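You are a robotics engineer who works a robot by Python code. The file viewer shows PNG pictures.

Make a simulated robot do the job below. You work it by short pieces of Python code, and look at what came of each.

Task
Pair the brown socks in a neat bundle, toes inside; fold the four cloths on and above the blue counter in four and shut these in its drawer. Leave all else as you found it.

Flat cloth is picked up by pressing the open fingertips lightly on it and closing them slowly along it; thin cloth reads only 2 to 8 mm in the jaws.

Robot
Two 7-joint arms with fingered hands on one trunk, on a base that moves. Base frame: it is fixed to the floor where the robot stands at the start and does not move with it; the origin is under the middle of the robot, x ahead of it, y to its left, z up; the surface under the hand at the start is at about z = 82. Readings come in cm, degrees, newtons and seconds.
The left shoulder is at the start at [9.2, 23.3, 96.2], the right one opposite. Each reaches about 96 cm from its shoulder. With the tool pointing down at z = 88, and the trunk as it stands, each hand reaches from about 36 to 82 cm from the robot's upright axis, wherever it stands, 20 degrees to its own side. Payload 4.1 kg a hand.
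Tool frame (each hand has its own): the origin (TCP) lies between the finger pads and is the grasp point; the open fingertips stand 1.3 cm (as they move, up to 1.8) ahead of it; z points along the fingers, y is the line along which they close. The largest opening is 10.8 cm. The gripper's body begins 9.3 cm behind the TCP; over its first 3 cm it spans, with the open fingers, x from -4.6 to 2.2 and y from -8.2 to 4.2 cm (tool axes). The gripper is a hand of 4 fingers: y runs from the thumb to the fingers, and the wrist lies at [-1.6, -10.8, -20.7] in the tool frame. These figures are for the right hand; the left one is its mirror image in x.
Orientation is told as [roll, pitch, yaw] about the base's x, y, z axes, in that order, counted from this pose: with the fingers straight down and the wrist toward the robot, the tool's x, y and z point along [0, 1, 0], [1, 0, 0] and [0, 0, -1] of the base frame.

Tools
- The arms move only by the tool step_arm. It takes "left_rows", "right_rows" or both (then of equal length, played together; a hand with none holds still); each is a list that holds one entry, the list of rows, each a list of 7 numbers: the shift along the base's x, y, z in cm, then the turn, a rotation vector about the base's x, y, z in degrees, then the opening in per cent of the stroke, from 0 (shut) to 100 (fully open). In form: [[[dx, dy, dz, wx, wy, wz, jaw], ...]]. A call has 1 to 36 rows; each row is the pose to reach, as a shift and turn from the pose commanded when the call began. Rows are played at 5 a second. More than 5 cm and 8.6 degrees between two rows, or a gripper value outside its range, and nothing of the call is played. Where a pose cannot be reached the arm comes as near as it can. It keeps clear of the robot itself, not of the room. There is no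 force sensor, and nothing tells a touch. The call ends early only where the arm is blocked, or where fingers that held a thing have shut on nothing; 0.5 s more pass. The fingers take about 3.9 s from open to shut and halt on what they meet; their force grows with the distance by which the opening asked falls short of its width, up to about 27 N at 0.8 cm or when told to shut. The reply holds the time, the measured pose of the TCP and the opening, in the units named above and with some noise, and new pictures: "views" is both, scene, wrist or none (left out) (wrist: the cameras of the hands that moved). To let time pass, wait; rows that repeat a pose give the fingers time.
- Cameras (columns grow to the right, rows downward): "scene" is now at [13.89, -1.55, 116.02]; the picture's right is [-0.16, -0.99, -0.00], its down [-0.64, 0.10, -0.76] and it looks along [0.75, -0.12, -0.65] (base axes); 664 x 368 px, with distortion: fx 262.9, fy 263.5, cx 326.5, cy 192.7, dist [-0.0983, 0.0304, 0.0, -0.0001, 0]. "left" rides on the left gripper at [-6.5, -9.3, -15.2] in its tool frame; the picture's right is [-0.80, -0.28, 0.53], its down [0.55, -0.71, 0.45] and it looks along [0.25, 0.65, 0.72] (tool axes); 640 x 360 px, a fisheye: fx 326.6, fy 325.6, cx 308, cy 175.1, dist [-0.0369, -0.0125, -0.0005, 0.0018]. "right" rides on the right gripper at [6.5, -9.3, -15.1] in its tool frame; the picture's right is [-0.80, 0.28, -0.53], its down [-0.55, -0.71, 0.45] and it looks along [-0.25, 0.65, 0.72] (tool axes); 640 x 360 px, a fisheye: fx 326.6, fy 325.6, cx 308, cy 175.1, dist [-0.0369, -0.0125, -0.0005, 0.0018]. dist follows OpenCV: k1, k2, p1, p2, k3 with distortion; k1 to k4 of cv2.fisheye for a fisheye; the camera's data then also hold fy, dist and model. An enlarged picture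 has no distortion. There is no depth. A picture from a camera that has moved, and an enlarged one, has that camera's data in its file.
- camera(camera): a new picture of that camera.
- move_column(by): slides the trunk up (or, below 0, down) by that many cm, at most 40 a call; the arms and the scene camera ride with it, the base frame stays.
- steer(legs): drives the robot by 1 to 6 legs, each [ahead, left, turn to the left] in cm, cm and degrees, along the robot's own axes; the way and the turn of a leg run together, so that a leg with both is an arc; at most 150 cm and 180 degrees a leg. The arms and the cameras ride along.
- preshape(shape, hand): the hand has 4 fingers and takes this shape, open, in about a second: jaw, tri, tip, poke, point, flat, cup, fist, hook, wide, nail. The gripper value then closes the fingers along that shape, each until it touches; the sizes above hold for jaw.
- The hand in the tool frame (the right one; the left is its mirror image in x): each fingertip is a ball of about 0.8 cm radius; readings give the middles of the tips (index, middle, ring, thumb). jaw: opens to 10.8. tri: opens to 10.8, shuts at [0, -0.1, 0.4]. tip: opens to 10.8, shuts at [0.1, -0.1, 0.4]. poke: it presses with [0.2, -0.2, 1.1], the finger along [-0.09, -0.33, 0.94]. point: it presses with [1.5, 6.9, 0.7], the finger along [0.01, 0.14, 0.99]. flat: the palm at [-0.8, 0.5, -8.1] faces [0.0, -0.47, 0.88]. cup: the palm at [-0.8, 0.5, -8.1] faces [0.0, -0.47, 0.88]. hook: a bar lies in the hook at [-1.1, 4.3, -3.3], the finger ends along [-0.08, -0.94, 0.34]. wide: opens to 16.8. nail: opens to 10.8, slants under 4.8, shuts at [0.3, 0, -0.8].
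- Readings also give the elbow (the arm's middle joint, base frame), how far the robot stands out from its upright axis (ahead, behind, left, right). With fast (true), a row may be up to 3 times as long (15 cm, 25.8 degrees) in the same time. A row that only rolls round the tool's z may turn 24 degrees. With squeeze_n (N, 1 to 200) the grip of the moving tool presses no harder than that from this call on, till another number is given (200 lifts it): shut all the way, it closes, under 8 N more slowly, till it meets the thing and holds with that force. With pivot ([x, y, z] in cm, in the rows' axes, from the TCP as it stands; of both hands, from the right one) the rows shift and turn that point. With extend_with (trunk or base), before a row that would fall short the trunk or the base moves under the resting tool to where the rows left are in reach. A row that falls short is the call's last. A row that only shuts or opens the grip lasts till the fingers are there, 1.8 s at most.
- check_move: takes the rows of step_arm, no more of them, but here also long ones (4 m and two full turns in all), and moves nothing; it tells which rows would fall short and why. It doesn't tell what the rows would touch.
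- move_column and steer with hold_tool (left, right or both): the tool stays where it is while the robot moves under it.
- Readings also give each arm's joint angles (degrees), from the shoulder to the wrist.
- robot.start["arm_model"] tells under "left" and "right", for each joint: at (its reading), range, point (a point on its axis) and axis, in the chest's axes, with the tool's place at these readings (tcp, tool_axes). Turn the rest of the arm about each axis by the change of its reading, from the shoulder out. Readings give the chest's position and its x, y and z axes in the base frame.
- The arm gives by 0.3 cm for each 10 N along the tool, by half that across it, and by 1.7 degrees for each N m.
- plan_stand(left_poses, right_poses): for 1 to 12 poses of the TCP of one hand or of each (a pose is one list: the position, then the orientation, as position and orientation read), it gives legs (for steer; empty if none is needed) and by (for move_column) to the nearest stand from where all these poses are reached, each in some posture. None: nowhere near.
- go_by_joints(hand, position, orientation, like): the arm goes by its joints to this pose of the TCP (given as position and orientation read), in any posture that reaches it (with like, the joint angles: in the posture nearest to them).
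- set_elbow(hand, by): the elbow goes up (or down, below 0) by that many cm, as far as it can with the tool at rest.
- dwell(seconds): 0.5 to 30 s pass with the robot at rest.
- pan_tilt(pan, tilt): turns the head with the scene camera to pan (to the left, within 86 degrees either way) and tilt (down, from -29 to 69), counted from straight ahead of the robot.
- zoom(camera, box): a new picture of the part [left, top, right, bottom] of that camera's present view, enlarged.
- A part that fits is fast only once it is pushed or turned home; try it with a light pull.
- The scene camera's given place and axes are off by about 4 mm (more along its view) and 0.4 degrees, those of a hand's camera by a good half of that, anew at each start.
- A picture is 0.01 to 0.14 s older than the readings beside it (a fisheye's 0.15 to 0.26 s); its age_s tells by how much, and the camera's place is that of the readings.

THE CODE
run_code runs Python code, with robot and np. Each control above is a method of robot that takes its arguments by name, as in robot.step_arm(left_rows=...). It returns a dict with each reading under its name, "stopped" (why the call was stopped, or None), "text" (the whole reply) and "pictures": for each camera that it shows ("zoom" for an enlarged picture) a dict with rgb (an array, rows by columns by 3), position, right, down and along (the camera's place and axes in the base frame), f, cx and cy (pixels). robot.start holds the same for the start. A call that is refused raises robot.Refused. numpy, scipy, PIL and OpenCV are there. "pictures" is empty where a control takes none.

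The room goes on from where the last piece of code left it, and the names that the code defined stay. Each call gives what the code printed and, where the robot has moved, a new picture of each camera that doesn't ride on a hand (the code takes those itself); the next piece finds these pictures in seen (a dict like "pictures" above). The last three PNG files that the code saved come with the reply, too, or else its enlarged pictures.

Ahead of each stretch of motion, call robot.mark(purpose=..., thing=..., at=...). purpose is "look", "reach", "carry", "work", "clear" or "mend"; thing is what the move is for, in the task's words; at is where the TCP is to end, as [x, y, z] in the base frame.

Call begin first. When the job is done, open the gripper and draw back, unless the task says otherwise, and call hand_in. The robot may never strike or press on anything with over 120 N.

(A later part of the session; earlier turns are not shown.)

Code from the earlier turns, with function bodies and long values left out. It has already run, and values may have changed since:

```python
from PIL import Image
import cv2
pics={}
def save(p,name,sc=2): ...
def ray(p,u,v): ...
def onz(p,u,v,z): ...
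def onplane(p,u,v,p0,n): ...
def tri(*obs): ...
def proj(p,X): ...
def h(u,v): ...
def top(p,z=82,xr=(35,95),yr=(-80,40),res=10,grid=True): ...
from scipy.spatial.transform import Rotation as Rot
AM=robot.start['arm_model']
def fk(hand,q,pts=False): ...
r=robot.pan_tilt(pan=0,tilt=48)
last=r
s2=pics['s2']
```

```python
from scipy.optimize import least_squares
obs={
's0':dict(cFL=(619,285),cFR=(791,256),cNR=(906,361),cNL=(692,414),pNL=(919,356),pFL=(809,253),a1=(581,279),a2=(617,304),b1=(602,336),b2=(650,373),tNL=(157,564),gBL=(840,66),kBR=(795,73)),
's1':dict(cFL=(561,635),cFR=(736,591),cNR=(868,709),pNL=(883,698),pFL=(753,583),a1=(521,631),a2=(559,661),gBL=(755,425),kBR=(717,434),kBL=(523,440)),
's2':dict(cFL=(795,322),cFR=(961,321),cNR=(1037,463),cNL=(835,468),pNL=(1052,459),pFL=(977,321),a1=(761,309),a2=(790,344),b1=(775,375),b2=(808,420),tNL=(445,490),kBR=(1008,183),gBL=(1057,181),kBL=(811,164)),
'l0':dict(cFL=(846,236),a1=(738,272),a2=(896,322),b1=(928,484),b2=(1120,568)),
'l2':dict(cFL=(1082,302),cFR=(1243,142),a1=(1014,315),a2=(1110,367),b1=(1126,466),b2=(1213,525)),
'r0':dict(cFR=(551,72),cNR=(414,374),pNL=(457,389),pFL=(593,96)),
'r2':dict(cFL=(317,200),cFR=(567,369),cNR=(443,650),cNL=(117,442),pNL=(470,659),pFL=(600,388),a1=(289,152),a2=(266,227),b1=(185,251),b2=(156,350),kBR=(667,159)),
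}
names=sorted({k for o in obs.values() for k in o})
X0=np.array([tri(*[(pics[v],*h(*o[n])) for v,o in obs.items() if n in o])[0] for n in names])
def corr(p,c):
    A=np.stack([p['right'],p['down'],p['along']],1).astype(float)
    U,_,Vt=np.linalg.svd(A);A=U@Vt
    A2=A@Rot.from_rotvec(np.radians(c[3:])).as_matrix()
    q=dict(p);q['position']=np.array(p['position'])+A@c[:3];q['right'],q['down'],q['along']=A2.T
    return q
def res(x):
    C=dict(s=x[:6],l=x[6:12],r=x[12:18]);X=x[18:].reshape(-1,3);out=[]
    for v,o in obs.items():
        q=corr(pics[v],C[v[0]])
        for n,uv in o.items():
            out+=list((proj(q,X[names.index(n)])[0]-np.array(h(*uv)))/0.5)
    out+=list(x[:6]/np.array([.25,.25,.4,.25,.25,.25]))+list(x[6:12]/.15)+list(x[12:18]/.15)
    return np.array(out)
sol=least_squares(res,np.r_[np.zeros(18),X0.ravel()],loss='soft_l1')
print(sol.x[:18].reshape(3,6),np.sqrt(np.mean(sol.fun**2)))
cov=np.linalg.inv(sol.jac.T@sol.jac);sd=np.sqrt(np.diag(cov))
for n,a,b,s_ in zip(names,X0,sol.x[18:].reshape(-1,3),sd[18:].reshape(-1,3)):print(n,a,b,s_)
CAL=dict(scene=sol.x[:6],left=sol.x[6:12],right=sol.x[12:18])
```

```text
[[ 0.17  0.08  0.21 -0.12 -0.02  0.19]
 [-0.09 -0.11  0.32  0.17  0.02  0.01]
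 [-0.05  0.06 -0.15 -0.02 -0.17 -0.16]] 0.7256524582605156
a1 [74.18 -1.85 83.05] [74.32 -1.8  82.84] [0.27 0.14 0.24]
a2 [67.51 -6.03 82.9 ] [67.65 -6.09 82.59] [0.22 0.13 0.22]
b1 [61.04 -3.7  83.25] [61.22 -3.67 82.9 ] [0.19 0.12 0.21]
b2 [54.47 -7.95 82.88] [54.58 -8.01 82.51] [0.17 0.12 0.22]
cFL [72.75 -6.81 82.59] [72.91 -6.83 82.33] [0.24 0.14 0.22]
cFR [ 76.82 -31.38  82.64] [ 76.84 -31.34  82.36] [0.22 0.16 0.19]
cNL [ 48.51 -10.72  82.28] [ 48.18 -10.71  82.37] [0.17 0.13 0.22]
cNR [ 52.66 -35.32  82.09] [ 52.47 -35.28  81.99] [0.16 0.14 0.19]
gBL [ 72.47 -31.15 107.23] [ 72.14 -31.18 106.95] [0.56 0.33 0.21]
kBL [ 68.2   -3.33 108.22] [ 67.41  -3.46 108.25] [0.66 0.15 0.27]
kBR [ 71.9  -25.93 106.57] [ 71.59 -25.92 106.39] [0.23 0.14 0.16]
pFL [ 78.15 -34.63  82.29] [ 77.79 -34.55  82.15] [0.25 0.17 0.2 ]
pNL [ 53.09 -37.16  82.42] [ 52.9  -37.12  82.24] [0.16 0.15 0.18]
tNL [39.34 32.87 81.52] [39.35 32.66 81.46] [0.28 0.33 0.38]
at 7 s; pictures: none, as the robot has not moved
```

```python
def C(p,cam='scene'): return corr(p,CAL[cam])
ZT=82.0
z4=C(pics['z4']); s2c=C(s2)
A=[onz(z4,*h(62,679),ZT),onz(z4,*h(700,680),ZT),onz(z4,*h(1320,682),ZT),onz(s2c,*h(1000,489),ZT),onz(s2c,*h(1280,485),ZT)]
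B=[onz(z4,*h(246,80),ZT),onz(z4,*h(900,79),ZT),onz(s2c,*h(1113,301),ZT)]
A=np.array(A);B=np.array(B);print(A,B)
k=np.polyfit(A[:,1],A[:,0],1);TH=np.degrees(np.arctan(-k[0]));print(TH)
RW=Rot.from_euler('z',TH,degrees=True).as_matrix()
OW=np.array([np.polyval(k,A[0,1]),A[0,1],ZT])
def toW(p): return (np.array(p,float)-OW)@RW
def toB(w): return np.array(w,float)@RW.T+OW
print(toW(A),toW(B))
for n,b in zip(names,sol.x[18:].reshape(-1,3)):print(n,toW(b))
def topW(p,z=0.3,ur=(-6,38),vr=(-100,4),res=13,grid=5,gain=1.0):
    us=np.arange(ur[1],ur[0],-1/res); vs=np.arange(vr[1],vr[0],-1/res)
    V,U=np.meshgrid(vs,us)
    P=toB(np.stack([U.ravel(),V.ravel(),np.full(U.size,z)],1))
    uv=proj(p,P).astype(np.float32)
    uv[(P-p['position'])@p['along']<1]=-100
    im=cv2.remap(p['rgb'],uv[:,0].reshape(U.shape),uv[:,1].reshape(U.shape),cv2.INTER_CUBIC)
    if gain!=1: im=(255*(im/255.)**(1/gain)).astype(np.uint8)
    im=np.ascontiguousarray(im)
    if grid:
        ov=im.copy();g=grid
        xs=range(int(np.ceil(ur[0]/g))*g,int(ur[1])+1,g);ys=range(int(np.ceil(vr[0]/g))*g,int(vr[1])+1,g)
        for x in xs: r=int(round((ur[1]-x)*res)); cv2.line(ov,(0,r),(im.shape[1],r),(255,255,255),1)
        for y in ys: c=int(round((vr[1]-y)*res)); cv2.line(ov,(c,0),(c,im.shape[0]),(255,255,255),1)
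        im=cv2.addWeighted(im,.8,ov,.2,0)
        for x in xs: cv2.putText(im,str(x),(2,int((ur[1]-x)*res)+4),0,.4,(255,255,0),1)
        for y in ys: cv2.putText(im,str(y),(int((vr[1]-y)*res)-10,12),0,.4,(255,255,0),1)
    return im
def put(im,n): Image.fromarray(im).save(n+'.png')
put(topW(z4,0.6,ur=(-2,37),vr=(-48,3),res=22),'top')

R0=np.array([[0,1,0],[1,0,0],[0,0,-1.]]).T
def RB(o): return Rot.from_euler('xyz',o,degrees=True).as_matrix()@R0
def ori(R): return Rot.from_matrix(R@R0.T).as_euler('xyz',degrees=True)
def RWo(yaw=0,pitch=0,roll=0):  # orientation in the counter frame -> tool matrix in base
    return RW@Rot.from_euler('xyz',[roll,pitch,yaw],degrees=True).as_matrix()@R0
cmd={}
def sync(r,hands=('left','right')):
    for k in hands:
        j=cmd[k][2] if k in cmd else 100.
        cmd[k]=[np.array(r[k+'_position'],float),RB(r[k+'_orientation']),j]
sync(last)
from scipy.interpolate import PchipInterpolator,CubicSpline
def P(u,v,z,yaw=0,pitch=0,roll=0,j=None): return [toB([u,v,z]),RWo(yaw,pitch,roll),j]
def traj(hand,wps,ts):
    """wps: poses; ts: row number at which each is reached"""
    p0,Rr,j0=cmd[hand];T=[0]+list(ts)
    Ps=[p0];Rs=[Rr];J=[j0]
    for w in wps: Ps.append(np.array(w[0]));Rs.append(w[1]);J.append(J[-1] if w[2] is None else w[2])
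    Pw=toW(np.array(Ps))
    rv=np.array([Rot.from_matrix(R@Rr.T).as_rotvec() for R in Rs])
    Y=np.c_[Pw,rv]
    from scipy.interpolate import CubicHermiteSpline
    if len(T)>2: d=PchipInterpolator(T,Y).derivative()(T)
    else: d=np.array([(Y[1]-Y[0])/T[1]]*2)
    d[0]*=0.3;d[-1]*=0.3
    f=CubicHermiteSpline(T,Y,d);t=np.arange(1,T[-1]+1);y=f(t)
    return np.c_[toB(y[:,:3])-p0,np.degrees(y[:,3:]),np.interp(t,T,J)]
def lim(rows):
    a=np.vstack([np.zeros(7),rows]);dp=np.linalg.norm(np.diff(a[:,:3],axis=0),axis=1).max()
    R=Rot.from_rotvec(a[:,3:6],degrees=True);dr=np.degrees((R[1:]*R[:-1].inv()).magnitude()).max()
    return round(dp,2),round(dr,2)
def status(r):
    for k in ('left','right'):
        R=RB(r[k+'_orientation']);p=np.array(r[k+'_position'])
        tips=toW(np.array(r[k+'_fingertips'])@R.T+p)
        print(k,'W',toW(p),'rpy',ori(RW.T@R),'w',r[k+'_gripper_width'],'err',(p-cmd[k][0])@RW,'elbowW',toW(r[k+'_elbow']),'q',r[k+'_joint angles'])
        print('   tipsW',np.round(tips,2).tolist())
    print('t',r['time'],'stopped',r['stopped'],'chest',toW(r['chest position']))
TIPS=[]
def play(L=None,Rr=None,check=False,quiet=False,**kw):
    global last
    a={}
    if L is not None:a['left_rows']=[np.round(L,3).tolist()]
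    if Rr is not None:a['right_rows']=[np.round(Rr,3).tolist()]
    if check:
        print([lim(x) for x in (L,Rr) if x is not None],robot.check_move(**a)['text'].split('\n')[:3]);return
    r=robot.step_arm(**a,**kw);last=r
    for k,x in (('left',L),('right',Rr)):
        if x is None: continue
        cmd[k]=[cmd[k][0]+x[-1,:3],Rot.from_rotvec(x[-1,3:6],degrees=True).as_matrix()@cmd[k][1],x[-1,6]]
        TIPS.append((k,r[k+'_shape'],x[-1,6],r[k+'_gripper_width'],r[k+'_fingertips']))
    if r['stopped']: print('STOPPED',r['text'])
    if not quiet: status(r)
    return r
status(last)
```

```text
[[ 38.95  32.36  82.  ]
 [ 42.31   9.5   82.  ]
 [ 45.52 -12.6   82.  ]
 [ 48.08 -29.68  82.  ]
 [ 53.17 -63.81  82.  ]] [[ 72.95  37.45  82.  ]
 [ 77.81   4.74  82.  ]
 [ 86.88 -59.26  82.  ]]
8.408864003659493
[[  0.03  -0.     0.  ]
 [  0.01 -23.1    0.  ]
 [ -0.05 -45.44   0.  ]
 [ -0.01 -62.72   0.  ]
 [  0.03 -97.21   0.  ]] [[ 34.4    0.06   0.  ]
 [ 34.43 -33.01   0.  ]
 [ 34.04 -97.65   0.  ]]
a1 [ 30.02 -38.96   0.84]
a2 [ 22.79 -42.24   0.59]
b1 [ 16.79 -38.9    0.9 ]
b2 [  9.59 -42.22   0.51]
cFL [ 27.89 -43.74   0.33]
cFR [ 28.19 -68.56   0.36]
cNL [  2.86 -43.96   0.37]
cNR [  3.5  -68.89  -0.01]
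gBL [ 23.57 -67.71  24.95]
kBL [ 22.94 -39.6   26.25]
kBR [ 23.79 -62.43  24.39]
pFL [ 28.66 -71.87   0.15]
pNL [  3.66 -70.77   0.24]
tNL [ 0.46  0.24 -0.54]
left W [ 20.38 -19.19  26.09] rpy [0.1  0.1  0.39] w 10.75 err [0. 0. 0.] elbowW [ 1.21 14.52 37.5 ] q [88.9, 44.6, -61.0, 115.8, 64.6, -97.5, 85.5]
   tipsW [[26.5, -19.99, 25.76], [26.47, -18.18, 25.69], [26.51, -16.42, 26.13], [14.25, -18.5, 25.91]]
right W [  5.38 -64.56  26.32] rpy [0.1  0.1  0.29] w 10.79 err [0. 0. 0.] elbowW [-30.27 -84.94  35.1 ] q [14.3, 94.7, 14.7, 113.4, -91.4, 81.3, -151.0]
   tipsW [[11.47, -63.66, 25.86], [11.64, -65.57, 25.86], [11.63, -67.3, 26.31], [-0.75, -65.19, 26.14]]
t 7.3 stopped None chest [-42.64 -23.48  30.1 ]
at 7 s; pictures: top.png
```

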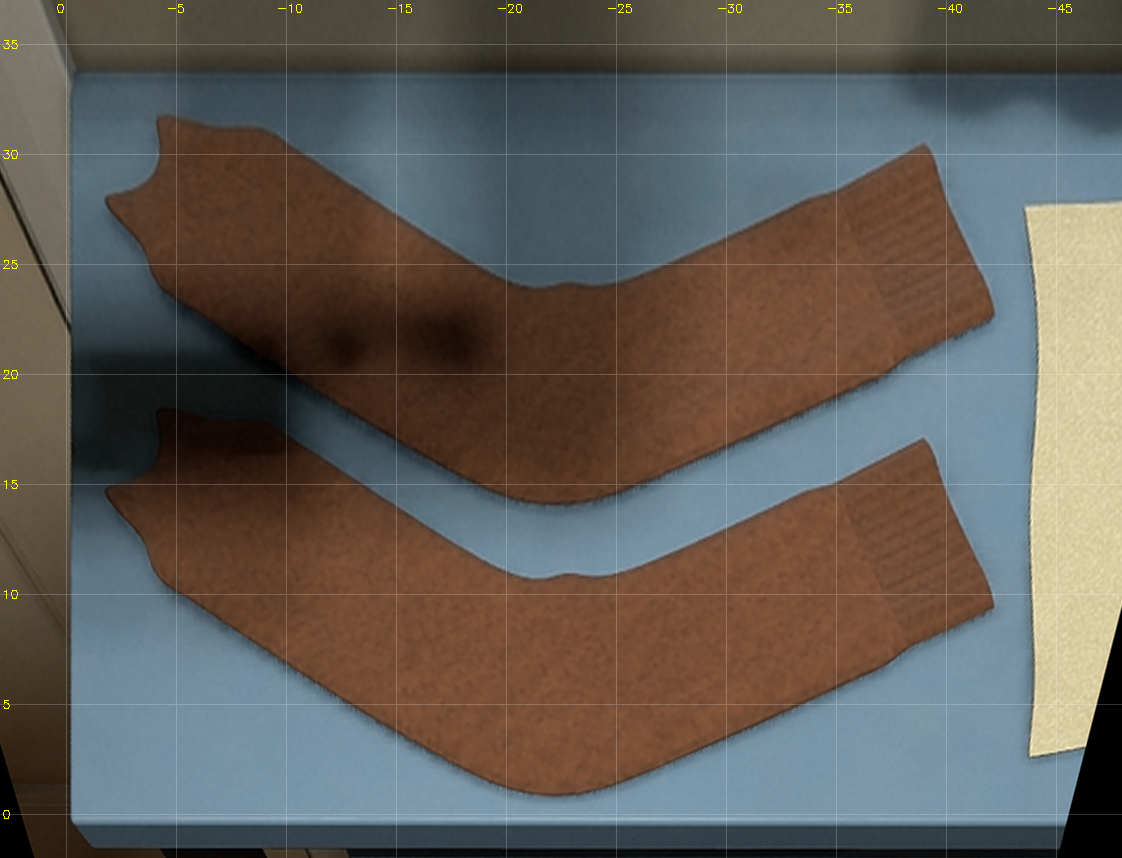

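```python
GL=(25.7,-9.6);GR=(23.8,-34.4)
L=traj('left',[P(22.5,-14.5,13,-15,j=72),P(*GL,4.5,-30,j=52)],[6,12])
Rr=traj('right',[P(12,-48,13,12,j=72),P(*GR,4.5,25,j=52)],[6,12])
play(L,Rr,check=True)
robot.mark(purpose='reach',thing='the far brown sock',at=toB([*GL,2]).tolist())
r=play(L,Rr,views='both')
print(r['left_fingertips'],r['right_fingertips'])
for k in ('left','right'): pics[k]=r['pictures'][k];save(pics[k],k,1.5)
```

```text
[(np.float64(2.87), np.float64(3.12)), (np.float64(4.53), np.float64(2.64))] ['every row is in reach', 'left fingertips at the last pose, as now bent (base frame): [[71.0, 23.6, 86.2], [71.7, 25.4, 86.2], [72.4, 27.0, 86.6], [60.2, 29.6, 86.4]]', 'right fingertips at the last pose, as now bent (base frame): [[71.9, 6.0, 86.2], [73.1, 4.4, 86.2], [74.1, 2.9, 86.6], [62.6, -2.1, 86.4]]']
left W [25.6  -9.47  4.58] rpy [ -0.1    0.2  -29.91] w 5.59 err [-0.1   0.13  0.08] elbowW [-4.74 24.19 25.4 ] q [64.9, 54.5, -67.7, 109.7, 54.7, -58.0, 44.9]
   tipsW [[28.34, -12.01, 4.08], [29.15, -10.26, 4.18], [30.21, -9.05, 4.54], [22.58, -7.47, 4.21]]
right W [ 23.62 -34.31   4.58] rpy [ 0.1   0.   24.79] w 5.66 err [-0.18  0.09  0.08] elbowW [ -4.19 -67.17  18.  ] q [54.2, 44.4, -38.9, 95.5, -126.0, 74.2, -155.1]
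   tipsW [[26.52, -31.94, 4.18], [27.3, -33.74, 4.16], [28.03, -35.28, 4.58], [20.55, -36.15, 4.27]]
t 10.7 stopped None chest [-42.52 -23.29  30.06]
[[-0.83, 3.64, 0.49], [1.09, 3.47, 0.39], [2.67, 3.78, 0.02], [0.23, -3.62, 0.38]] [[0.94, 3.63, 0.4], [-1.02, 3.58, 0.42], [-2.73, 3.59, 0.0], [-0.38, -3.56, 0.31]]
at 11 s; pictures: scene, left.png, right.png
```

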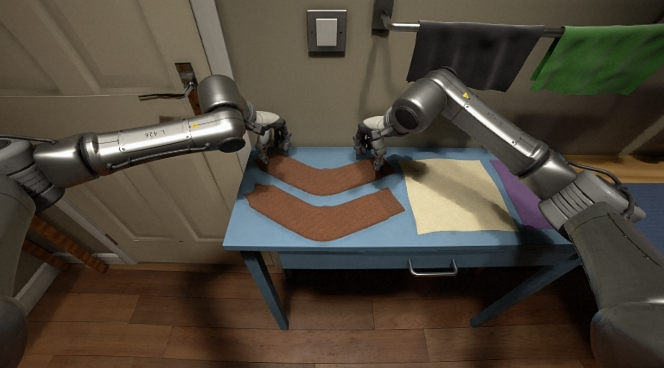

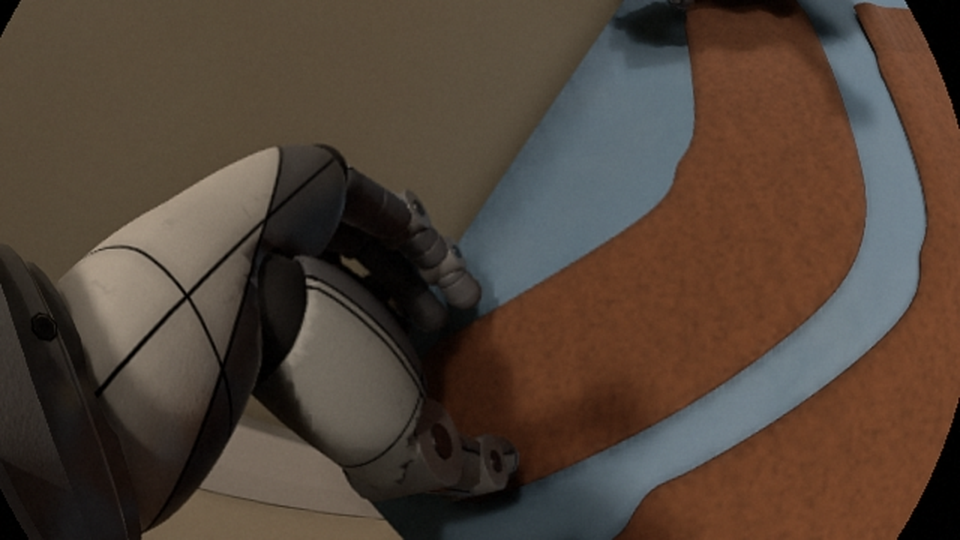

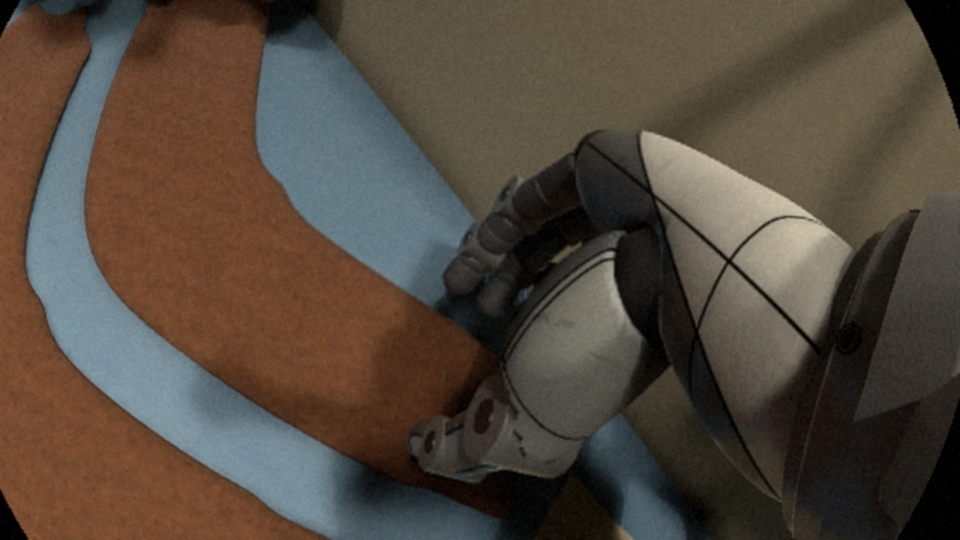

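```python
L=traj('left',[P(*GL,1.4,-30)],[4]);Rr=traj('right',[P(*GR,1.4,25)],[4])
r=play(L,Rr,views='wrist')
print(r['left_fingertips'],r['right_fingertips'])
for k in ('left','right'): pics[k]=r['pictures'][k];save(pics[k],k,1.5)
```

```text
left W [25.53 -9.55  1.49] rpy [ -0.1    0.2  -29.91] w 5.59 err [-0.17  0.05  0.09] elbowW [-4.88 23.91 23.9 ] q [62.7, 53.3, -69.6, 108.3, 51.3, -55.6, 45.7]
   tipsW [[28.27, -12.08, 0.99], [29.08, -10.33, 1.09], [30.14, -9.12, 1.45], [22.51, -7.54, 1.12]]
right W [ 23.65 -34.35   1.52] rpy [ 0.1   0.   24.79] w 5.66 err [-0.15  0.05  0.12] elbowW [ -4.8  -67.18  16.6 ] q [52.1, 43.8, -40.4, 94.6, -127.8, 71.2, -155.4]
   tipsW [[26.55, -31.97, 1.12], [27.32, -33.77, 1.1], [28.05, -35.32, 1.52], [20.57, -36.18, 1.21]]
t 12.0 stopped None chest [-42.52 -23.3   30.1 ]
[[-0.83, 3.64, 0.49], [1.09, 3.47, 0.39], [2.67, 3.78, 0.02], [0.23, -3.62, 0.38]] [[0.94, 3.63, 0.4], [-1.02, 3.58, 0.42], [-2.73, 3.59, 0.0], [-0.38, -3.56, 0.31]]
at 12 s; pictures: scene, left.png, right.png
```

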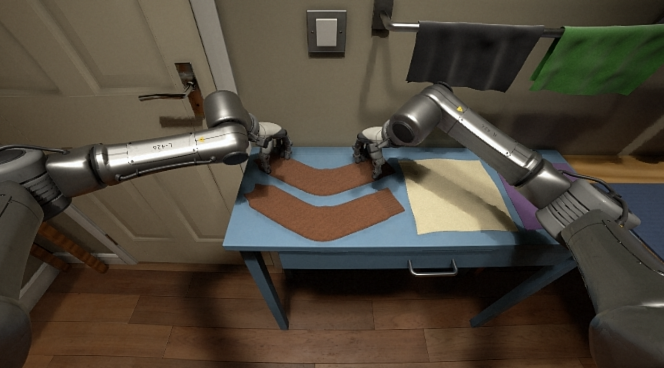

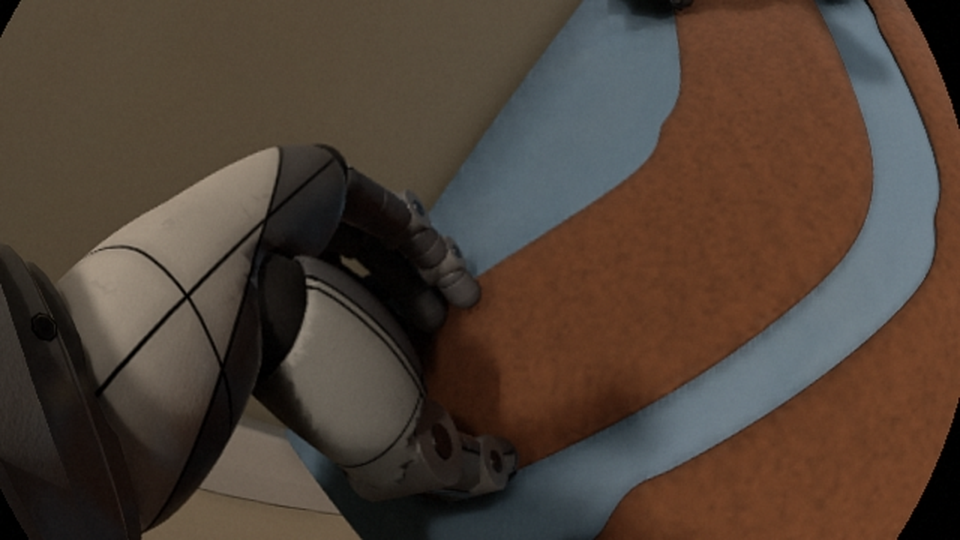

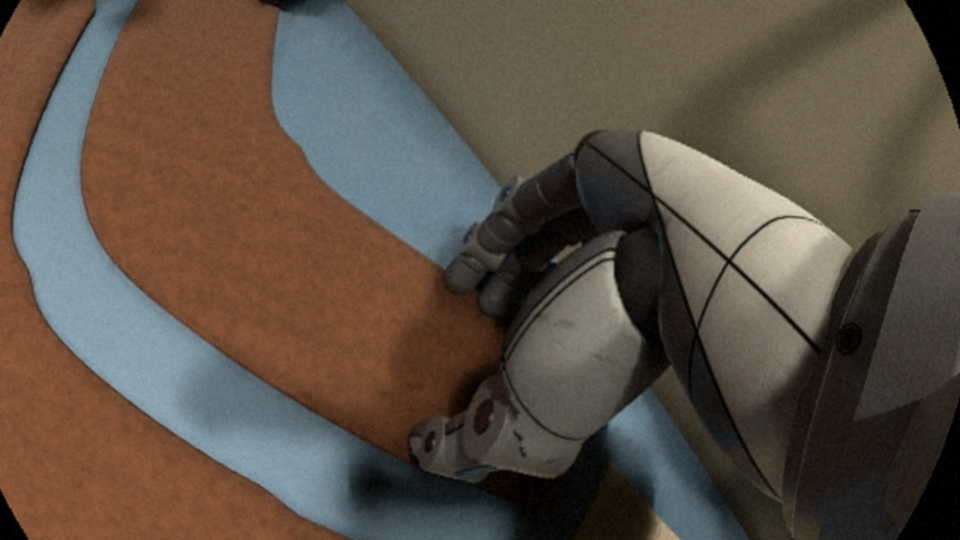

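```python
L=traj('left',[P(*GL,1.0,-30)],[2]);Rr=traj('right',[P(*GR,0.97,25)],[2])
r=play(L,Rr,views='wrist')
print(r['left_fingertips'],r['right_fingertips'])
for k in ('left','right'): pics[k]=r['pictures'][k]
pics['zl']=robot.zoom(camera='left',box=[240,160,400,350])['pictures']['zoom']
pics['zr']=robot.zoom(camera='right',box=[220,150,380,340])['pictures']['zoom']
```

```text
left W [25.56 -9.56  1.37] rpy [ -0.1   -0.3  -30.01] w 5.59 err [-0.14  0.04  0.37] elbowW [-4.98 23.93 23.6 ] q [62.3, 53.2, -69.5, 108.2, 50.6, -55.1, 45.8]
   tipsW [[28.25, -11.95, 1.04], [29.11, -10.35, 1.0], [30.17, -9.14, 1.37], [22.59, -7.41, 0.98]]
right W [ 23.64 -34.33   1.35] rpy [-0.   -0.2  24.79] w 5.66 err [-0.16  0.07  0.38] elbowW [ -4.9  -67.16  16.5 ] q [51.9, 43.8, -40.5, 94.4, -128.1, 70.7, -155.4]
   tipsW [[26.54, -31.96, 0.96], [27.32, -33.76, 0.94], [28.04, -35.31, 1.36], [20.57, -36.17, 1.03]]
t 12.9 stopped None chest [-42.64 -23.28  30.12]
[[-0.73, 3.52, 0.35], [1.09, 3.47, 0.39], [2.67, 3.78, 0.02], [0.38, -3.65, 0.37]] [[0.94, 3.63, 0.4], [-1.02, 3.58, 0.42], [-2.73, 3.59, 0.0], [-0.38, -3.56, 0.31]]
at 13 s; pictures: scene, 026_zoom.png, 027_zoom.png
```

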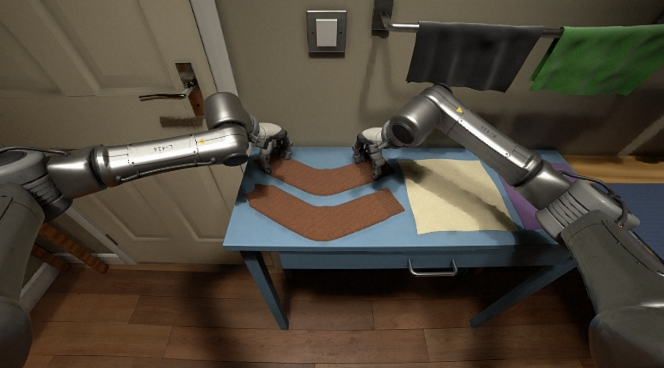

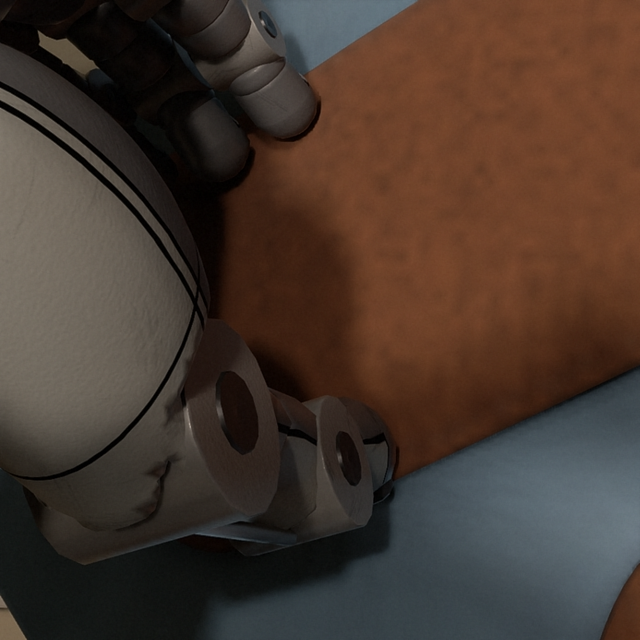

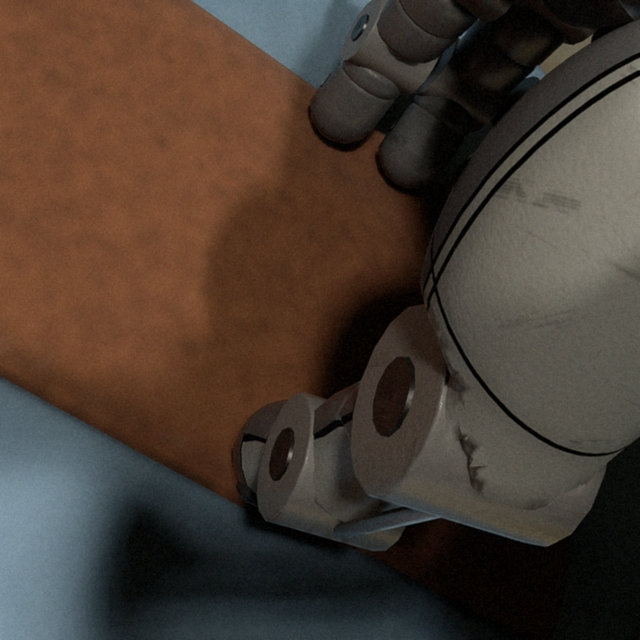

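```python
L=traj('left',[P(*GL,1.17,-30,j=48),P(*GL,1.17,-30,j=0),P(*GL,1.17,-30,j=0)],[1,13,15]);Rr=traj('right',[P(*GR,1.15,25,j=48),P(*GR,1.15,25,j=0),P(*GR,1.15,25,j=0)],[1,13,15])
r=play(L,Rr,views='wrist')
print(r['left_fingertips'],r['right_fingertips'])
for k in ('left','right'): pics[k]=r['pictures'][k];save(pics[k],k,1.5)
def zs(box=[215,135,425,255],name='zs',sc=1.5):
    p=robot.zoom(camera='scene',box=box)['pictures']['zoom'];pics[name]=p;save(p,name,sc);return C(p)
z=zs()
```

```text
left W [25.61 -9.48  1.4 ] rpy [ -0.2   -0.1  -30.01] w 0.72 err [-0.09  0.12  0.23] elbowW [-4.96 24.03 23.7 ] q [62.5, 53.3, -69.5, 108.1, 51.1, -55.2, 45.6]
   tipsW [[26.3, -10.9, 0.95], [27.03, -9.07, 1.19], [27.72, -7.48, 1.33], [25.55, -9.68, 1.57]]
right W [ 23.65 -34.34   1.37] rpy [ 0.1  -0.1  24.79] w 0.87 err [-0.15  0.06  0.22] elbowW [ -4.9  -67.16  16.6 ] q [52.0, 43.8, -40.5, 94.5, -128.0, 70.8, -155.3]
   tipsW [[24.44, -32.77, 0.93], [25.37, -34.63, 1.01], [25.66, -36.46, 1.32], [23.26, -34.24, 1.39]]
t 17.3 stopped None chest [-42.58 -23.29  30.1 ]
[[-0.89, 1.31, 0.46], [1.06, 1.02, 0.21], [2.78, 0.83, 0.06], [-0.21, 0.05, -0.17]] [[1.09, 1.37, 0.44], [-0.99, 1.44, 0.36], [-2.77, 0.94, 0.05], [0.25, -0.31, -0.02]]
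at 18 s; pictures: scene, left.png, right.png, zs.png
```

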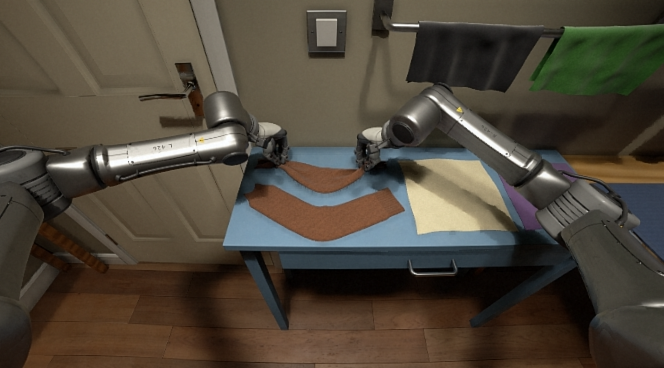

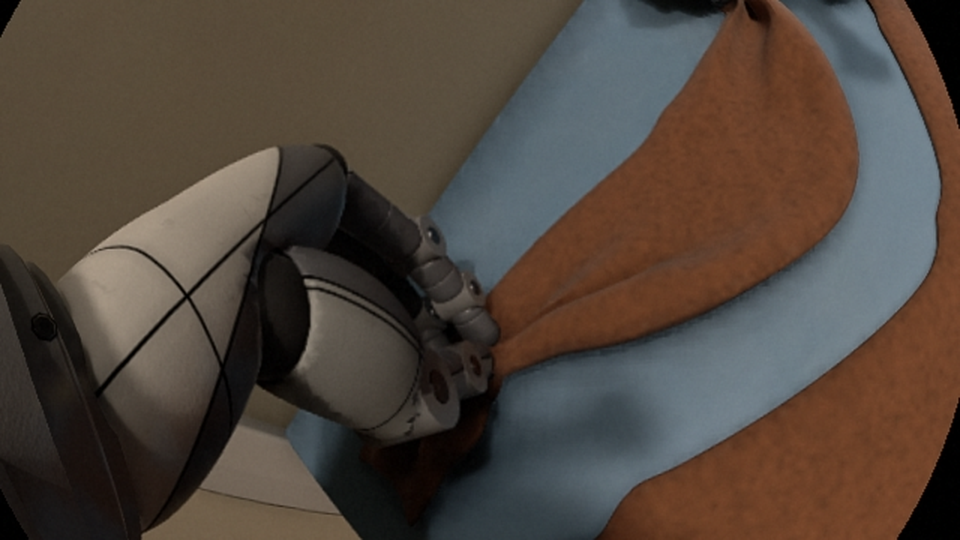

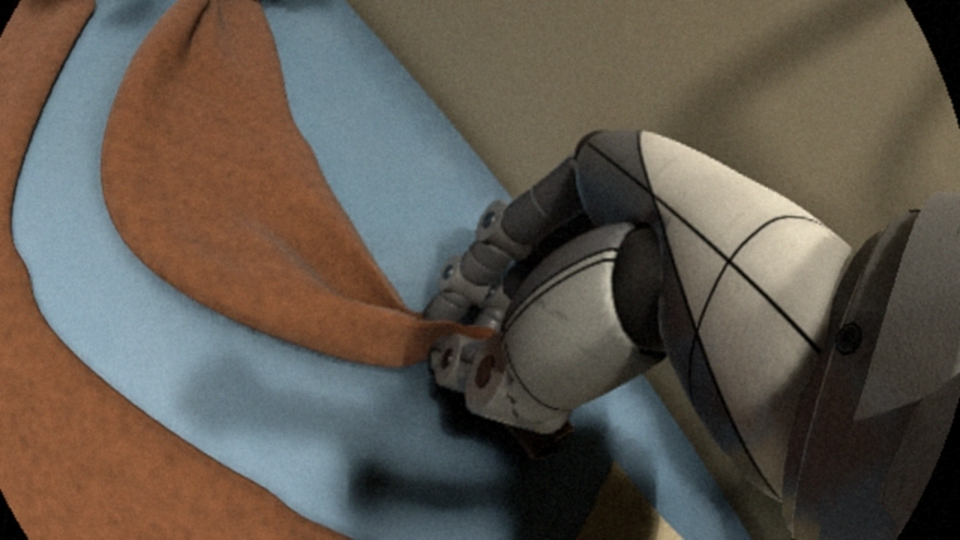

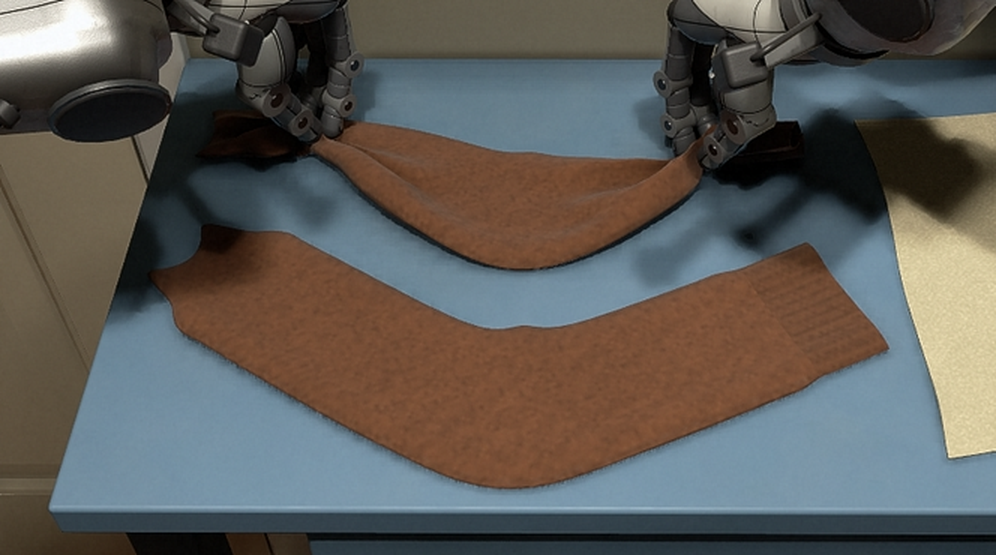

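```python
robot.mark(purpose='carry',thing='the far brown sock',at=toB([GL[0]-13.25,GL[1],2]).tolist())
L=traj('left',[P(GL[0]-1.5,GL[1],7,-30),P(GL[0]-10,GL[1],14,-30)],[4,10]);Rr=traj('right',[P(GR[0]-1.5,GR[1],7,25),P(GR[0]-10,GR[1],14,25)],[4,10])
r=play(L,Rr,views='wrist')
for k in ('left','right'): pics[k]=r['pictures'][k];save(pics[k],k,1.5)
z=zs([200,110,440,260])
```

```text
STOPPED time: 19.4
left_position: [62.58, 26.27, 91.11]
left_orientation: [0.0, -0.1, -21.6]
left_gripper_width: 0.0
left_shape: jaw
left_fingertips: [[-0.94, 0.82, 0.54], [1.03, 0.47, 0.29], [2.79, 0.36, 0.0], [-0.2, -0.23, 0.17]]
left_joint angles: [67.1, 58.5, -65.7, 117.4, 57.1, -62.0, 48.3]
left_elbow: [29.6, 57.0, 110.0]
right_position: [64.26, 1.39, 91.13]
right_orientation: [0.1, -0.1, 33.2]
right_gripper_width: 0.68
right_shape: jaw
right_fingertips: [[0.99, 1.27, 0.52], [-0.92, 1.26, 0.37], [-2.75, 0.7, -0.01], [0.25, -0.31, -0.02]]
right_joint angles: [56.5, 47.4, -37.5, 102.4, -123.2, 79.5, -150.6]
right_elbow: [44.8, -36.0, 102.3]
left joints allow a turn about the tool's z of: [200.0, -130.0]
right joints allow a turn about the tool's z of: [330.0, -20.0]
trunk travel left (down, up): [-62.8, 31.2]
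robot x, y, heading: [-0.35, 2.96, 8.8]
stands out: [71.0, 29.0, 56.0, 54.0]
chest position: [0.17, 3.09, 112.14]
chest axes: [[0.9883, 0.1526, -0.0037], [-0.1526, 0.9883, -0.0002], [0.0036, 0.0007, 1.0]]
head pan, tilt: [-0.1, 48.0]
stopped in row 6 (left hand): the held thing left the tool; the commanded pose is now the measured one
left W [22.51 -9.48  9.11] rpy [  0.    -0.1  -30.01] w 0.0 err [ 6.81  0.12 -4.89] elbowW [-5.62 25.74 28.  ] q [67.1, 58.5, -65.7, 117.4, 57.1, -62.0, 48.3]
   tipsW [[22.75, -10.71, 8.57], [23.43, -8.83, 8.82], [24.22, -7.25, 9.11], [22.21, -9.54, 8.94]]
right W [ 20.53 -34.34   9.13] rpy [ 0.1  -0.1  24.79] w 0.68 err [ 6.73  0.06 -4.87] elbowW [ -4.18 -68.48  20.3 ] q [56.5, 47.4, -37.5, 102.4, -123.2, 79.5, -150.6]
   tipsW [[21.27, -32.91, 8.61], [22.06, -34.65, 8.76], [22.32, -36.54, 9.14], [20.15, -34.24, 9.15]]
t 19.4 stopped stopped in row 6 (left hand): the held thing left the tool; the commanded pose is now the measured one chest [-42.62 -23.29  30.14]
at 20 s; pictures: scene, left.png, right.png, zs.png
```

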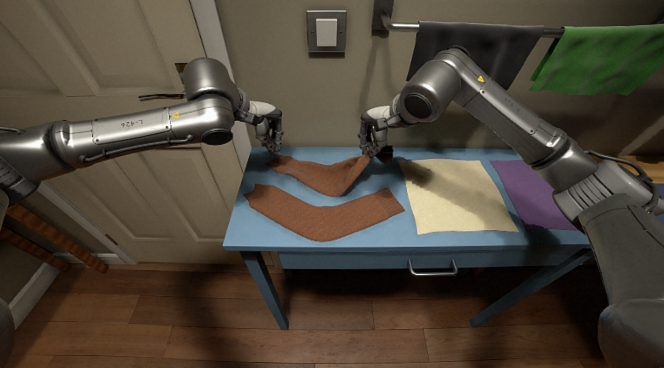

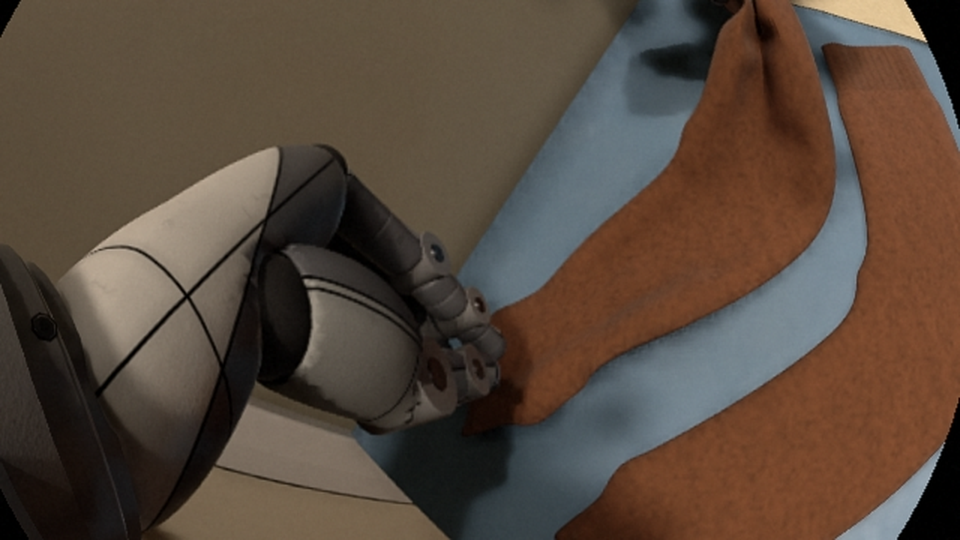

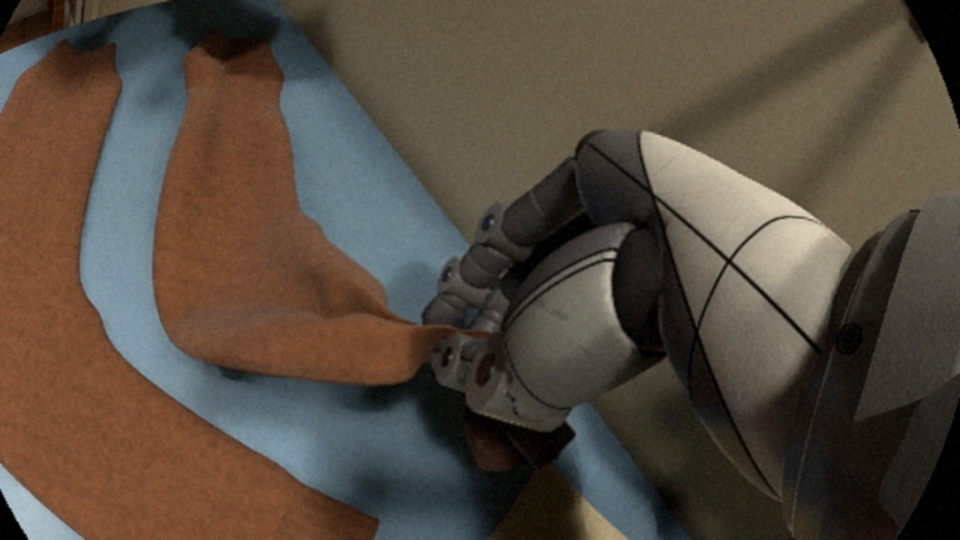

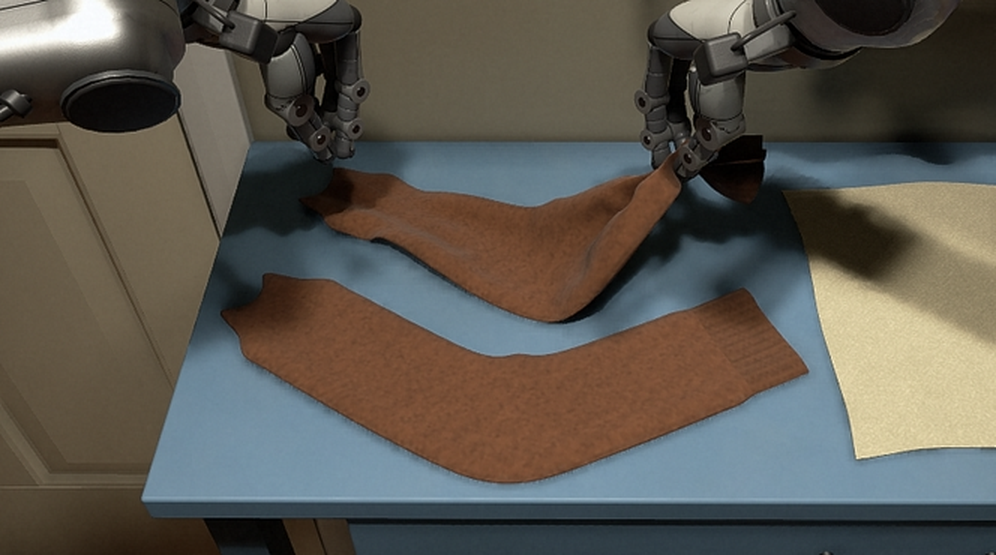

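```python
sync(last)
_play=play
def play(L=None,Rr=None,check=False,quiet=False,**kw):
    r=_play(L,Rr,check,quiet,**kw)
    if r is not None and r['stopped']: sync(r,[k for k,x in (('left',L),('right',Rr)) if x is not None])
    return r
z=zs([225,135,345,215],'zs',1.5)
put(topW(C(pics['zs']),0.6,ur=(8,37),vr=(-30,3),res=25,gain=1.5),'top')
pics['zl']=robot.zoom(camera='left',box=[270,130,480,320])['pictures']['zoom']
save(pics['zl'],'zl',1.2)
```

```text
at 20 s; pictures: zs.png, top.png, zl.png
```

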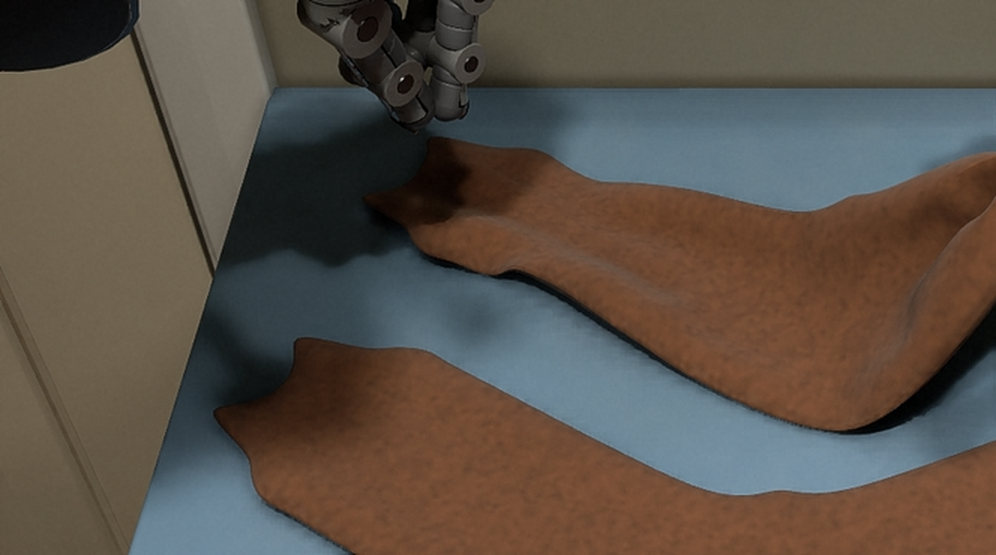

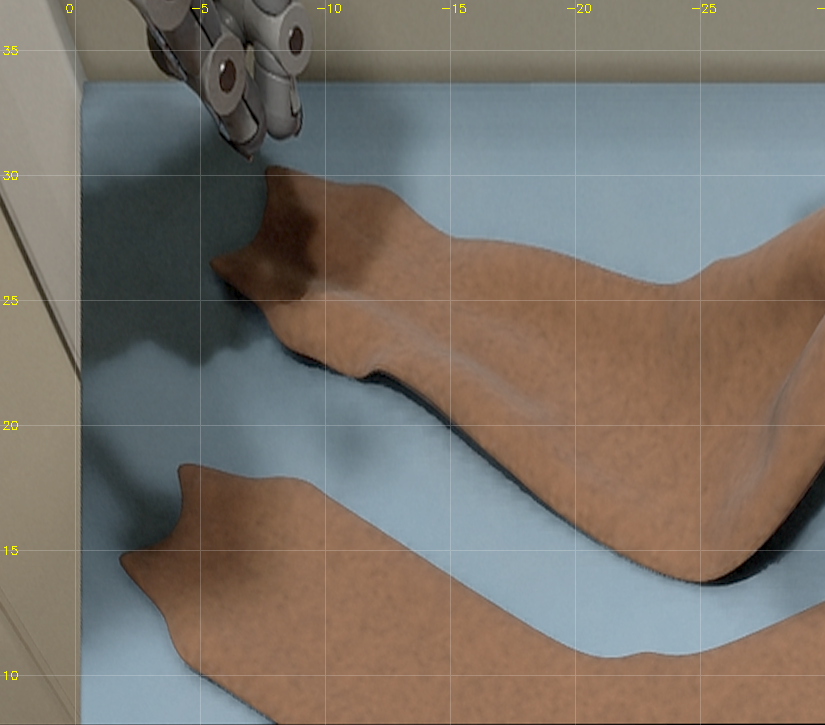

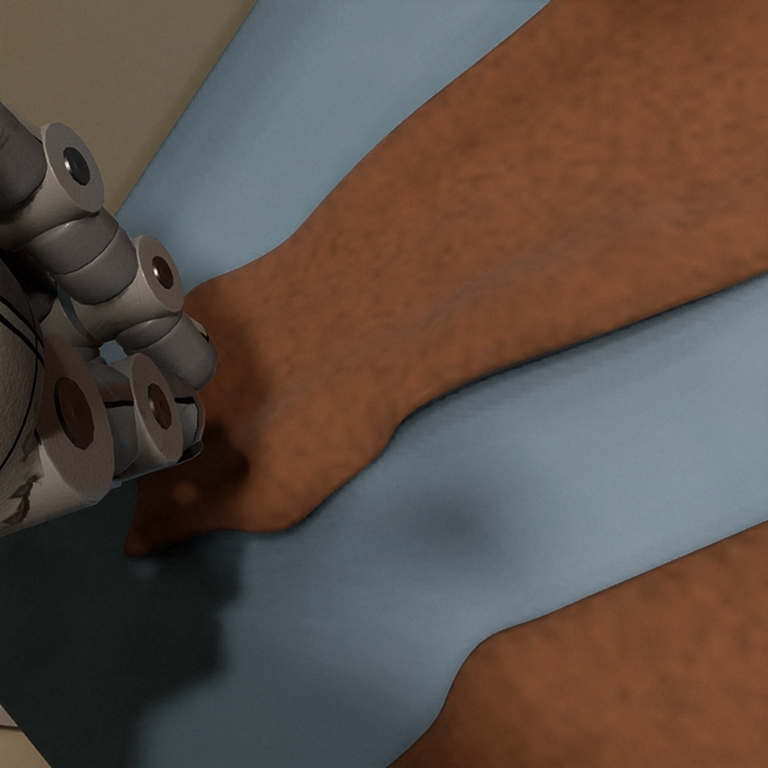

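```python
GL2=(25.2,-11.6)
robot.mark(purpose='mend',thing='the far brown sock',at=toB([*GL2,1.2]).tolist())
L=traj('left',[P(*GL2,4.0,-27,j=60),P(*GL2,1.15,-27,j=60)],[12,16])
r=play(L,None,views='wrist');save(r['pictures']['left'],'a',1.2)
L=traj('left',[P(*GL2,1.15,-27,j=0),P(*GL2,1.15,-27,j=0)],[14,16])
r=play(L,None,views='wrist');save(r['pictures']['left'],'b',1.2)
print(r['left_fingertips'])
z=zs([225,135,345,215],'zs',1.5)
```

```text
left W [ 25.31 -11.63   1.34] rpy [  0.    -0.3  -27.11] w 6.54 err [ 0.11 -0.03  0.19] elbowW [-4.17 22.59 22.5 ] q [61.9, 50.3, -68.7, 108.6, 46.9, -59.1, 50.8]
   tipsW [[28.5, -14.26, 0.85], [29.3, -12.53, 0.92], [30.07, -11.02, 1.41], [21.94, -9.47, 0.98]]
right W [ 20.54 -34.37   9.12] rpy [ 0.1   0.   24.79] w 0.68 err [ 0.01 -0.03 -0.01] elbowW [ -4.18 -68.48  20.4 ] q [56.5, 47.4, -37.5, 102.4, -123.1, 79.6, -150.7]
   tipsW [[21.28, -32.94, 8.6], [22.07, -34.68, 8.75], [22.33, -36.57, 9.13], [20.15, -34.27, 9.14]]
t 23.5 stopped None chest [-42.57 -23.31  30.15]
left W [ 25.27 -11.59   1.29] rpy [ -0.1   -0.1  -27.11] w 0.87 err [0.07 0.01 0.14] elbowW [-4.17 22.59 22.5 ] q [61.9, 50.3, -68.8, 108.6, 47.2, -59.2, 50.8]
   tipsW [[25.88, -13.04, 0.96], [26.79, -11.28, 1.02], [27.21, -9.58, 1.17], [24.86, -11.58, 1.34]]
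right W [ 20.56 -34.36   9.1 ] rpy [ 0.1   0.   24.79] w 0.68 err [ 0.03 -0.02 -0.03] elbowW [ -4.18 -68.48  20.4 ] q [56.5, 47.4, -37.5, 102.4, -123.1, 79.5, -150.7]
   tipsW [[21.3, -32.93, 8.58], [22.09, -34.67, 8.73], [22.35, -36.57, 9.11], [20.17, -34.27, 9.12]]
t 28.2 stopped None chest [-42.56 -23.31  30.14]
[[-1.01, 1.2, 0.33], [0.97, 1.21, 0.27], [2.67, 0.81, 0.12], [-0.18, -0.37, -0.05]]
at 29 s; pictures: scene, a.png, b.png, zs.png
```

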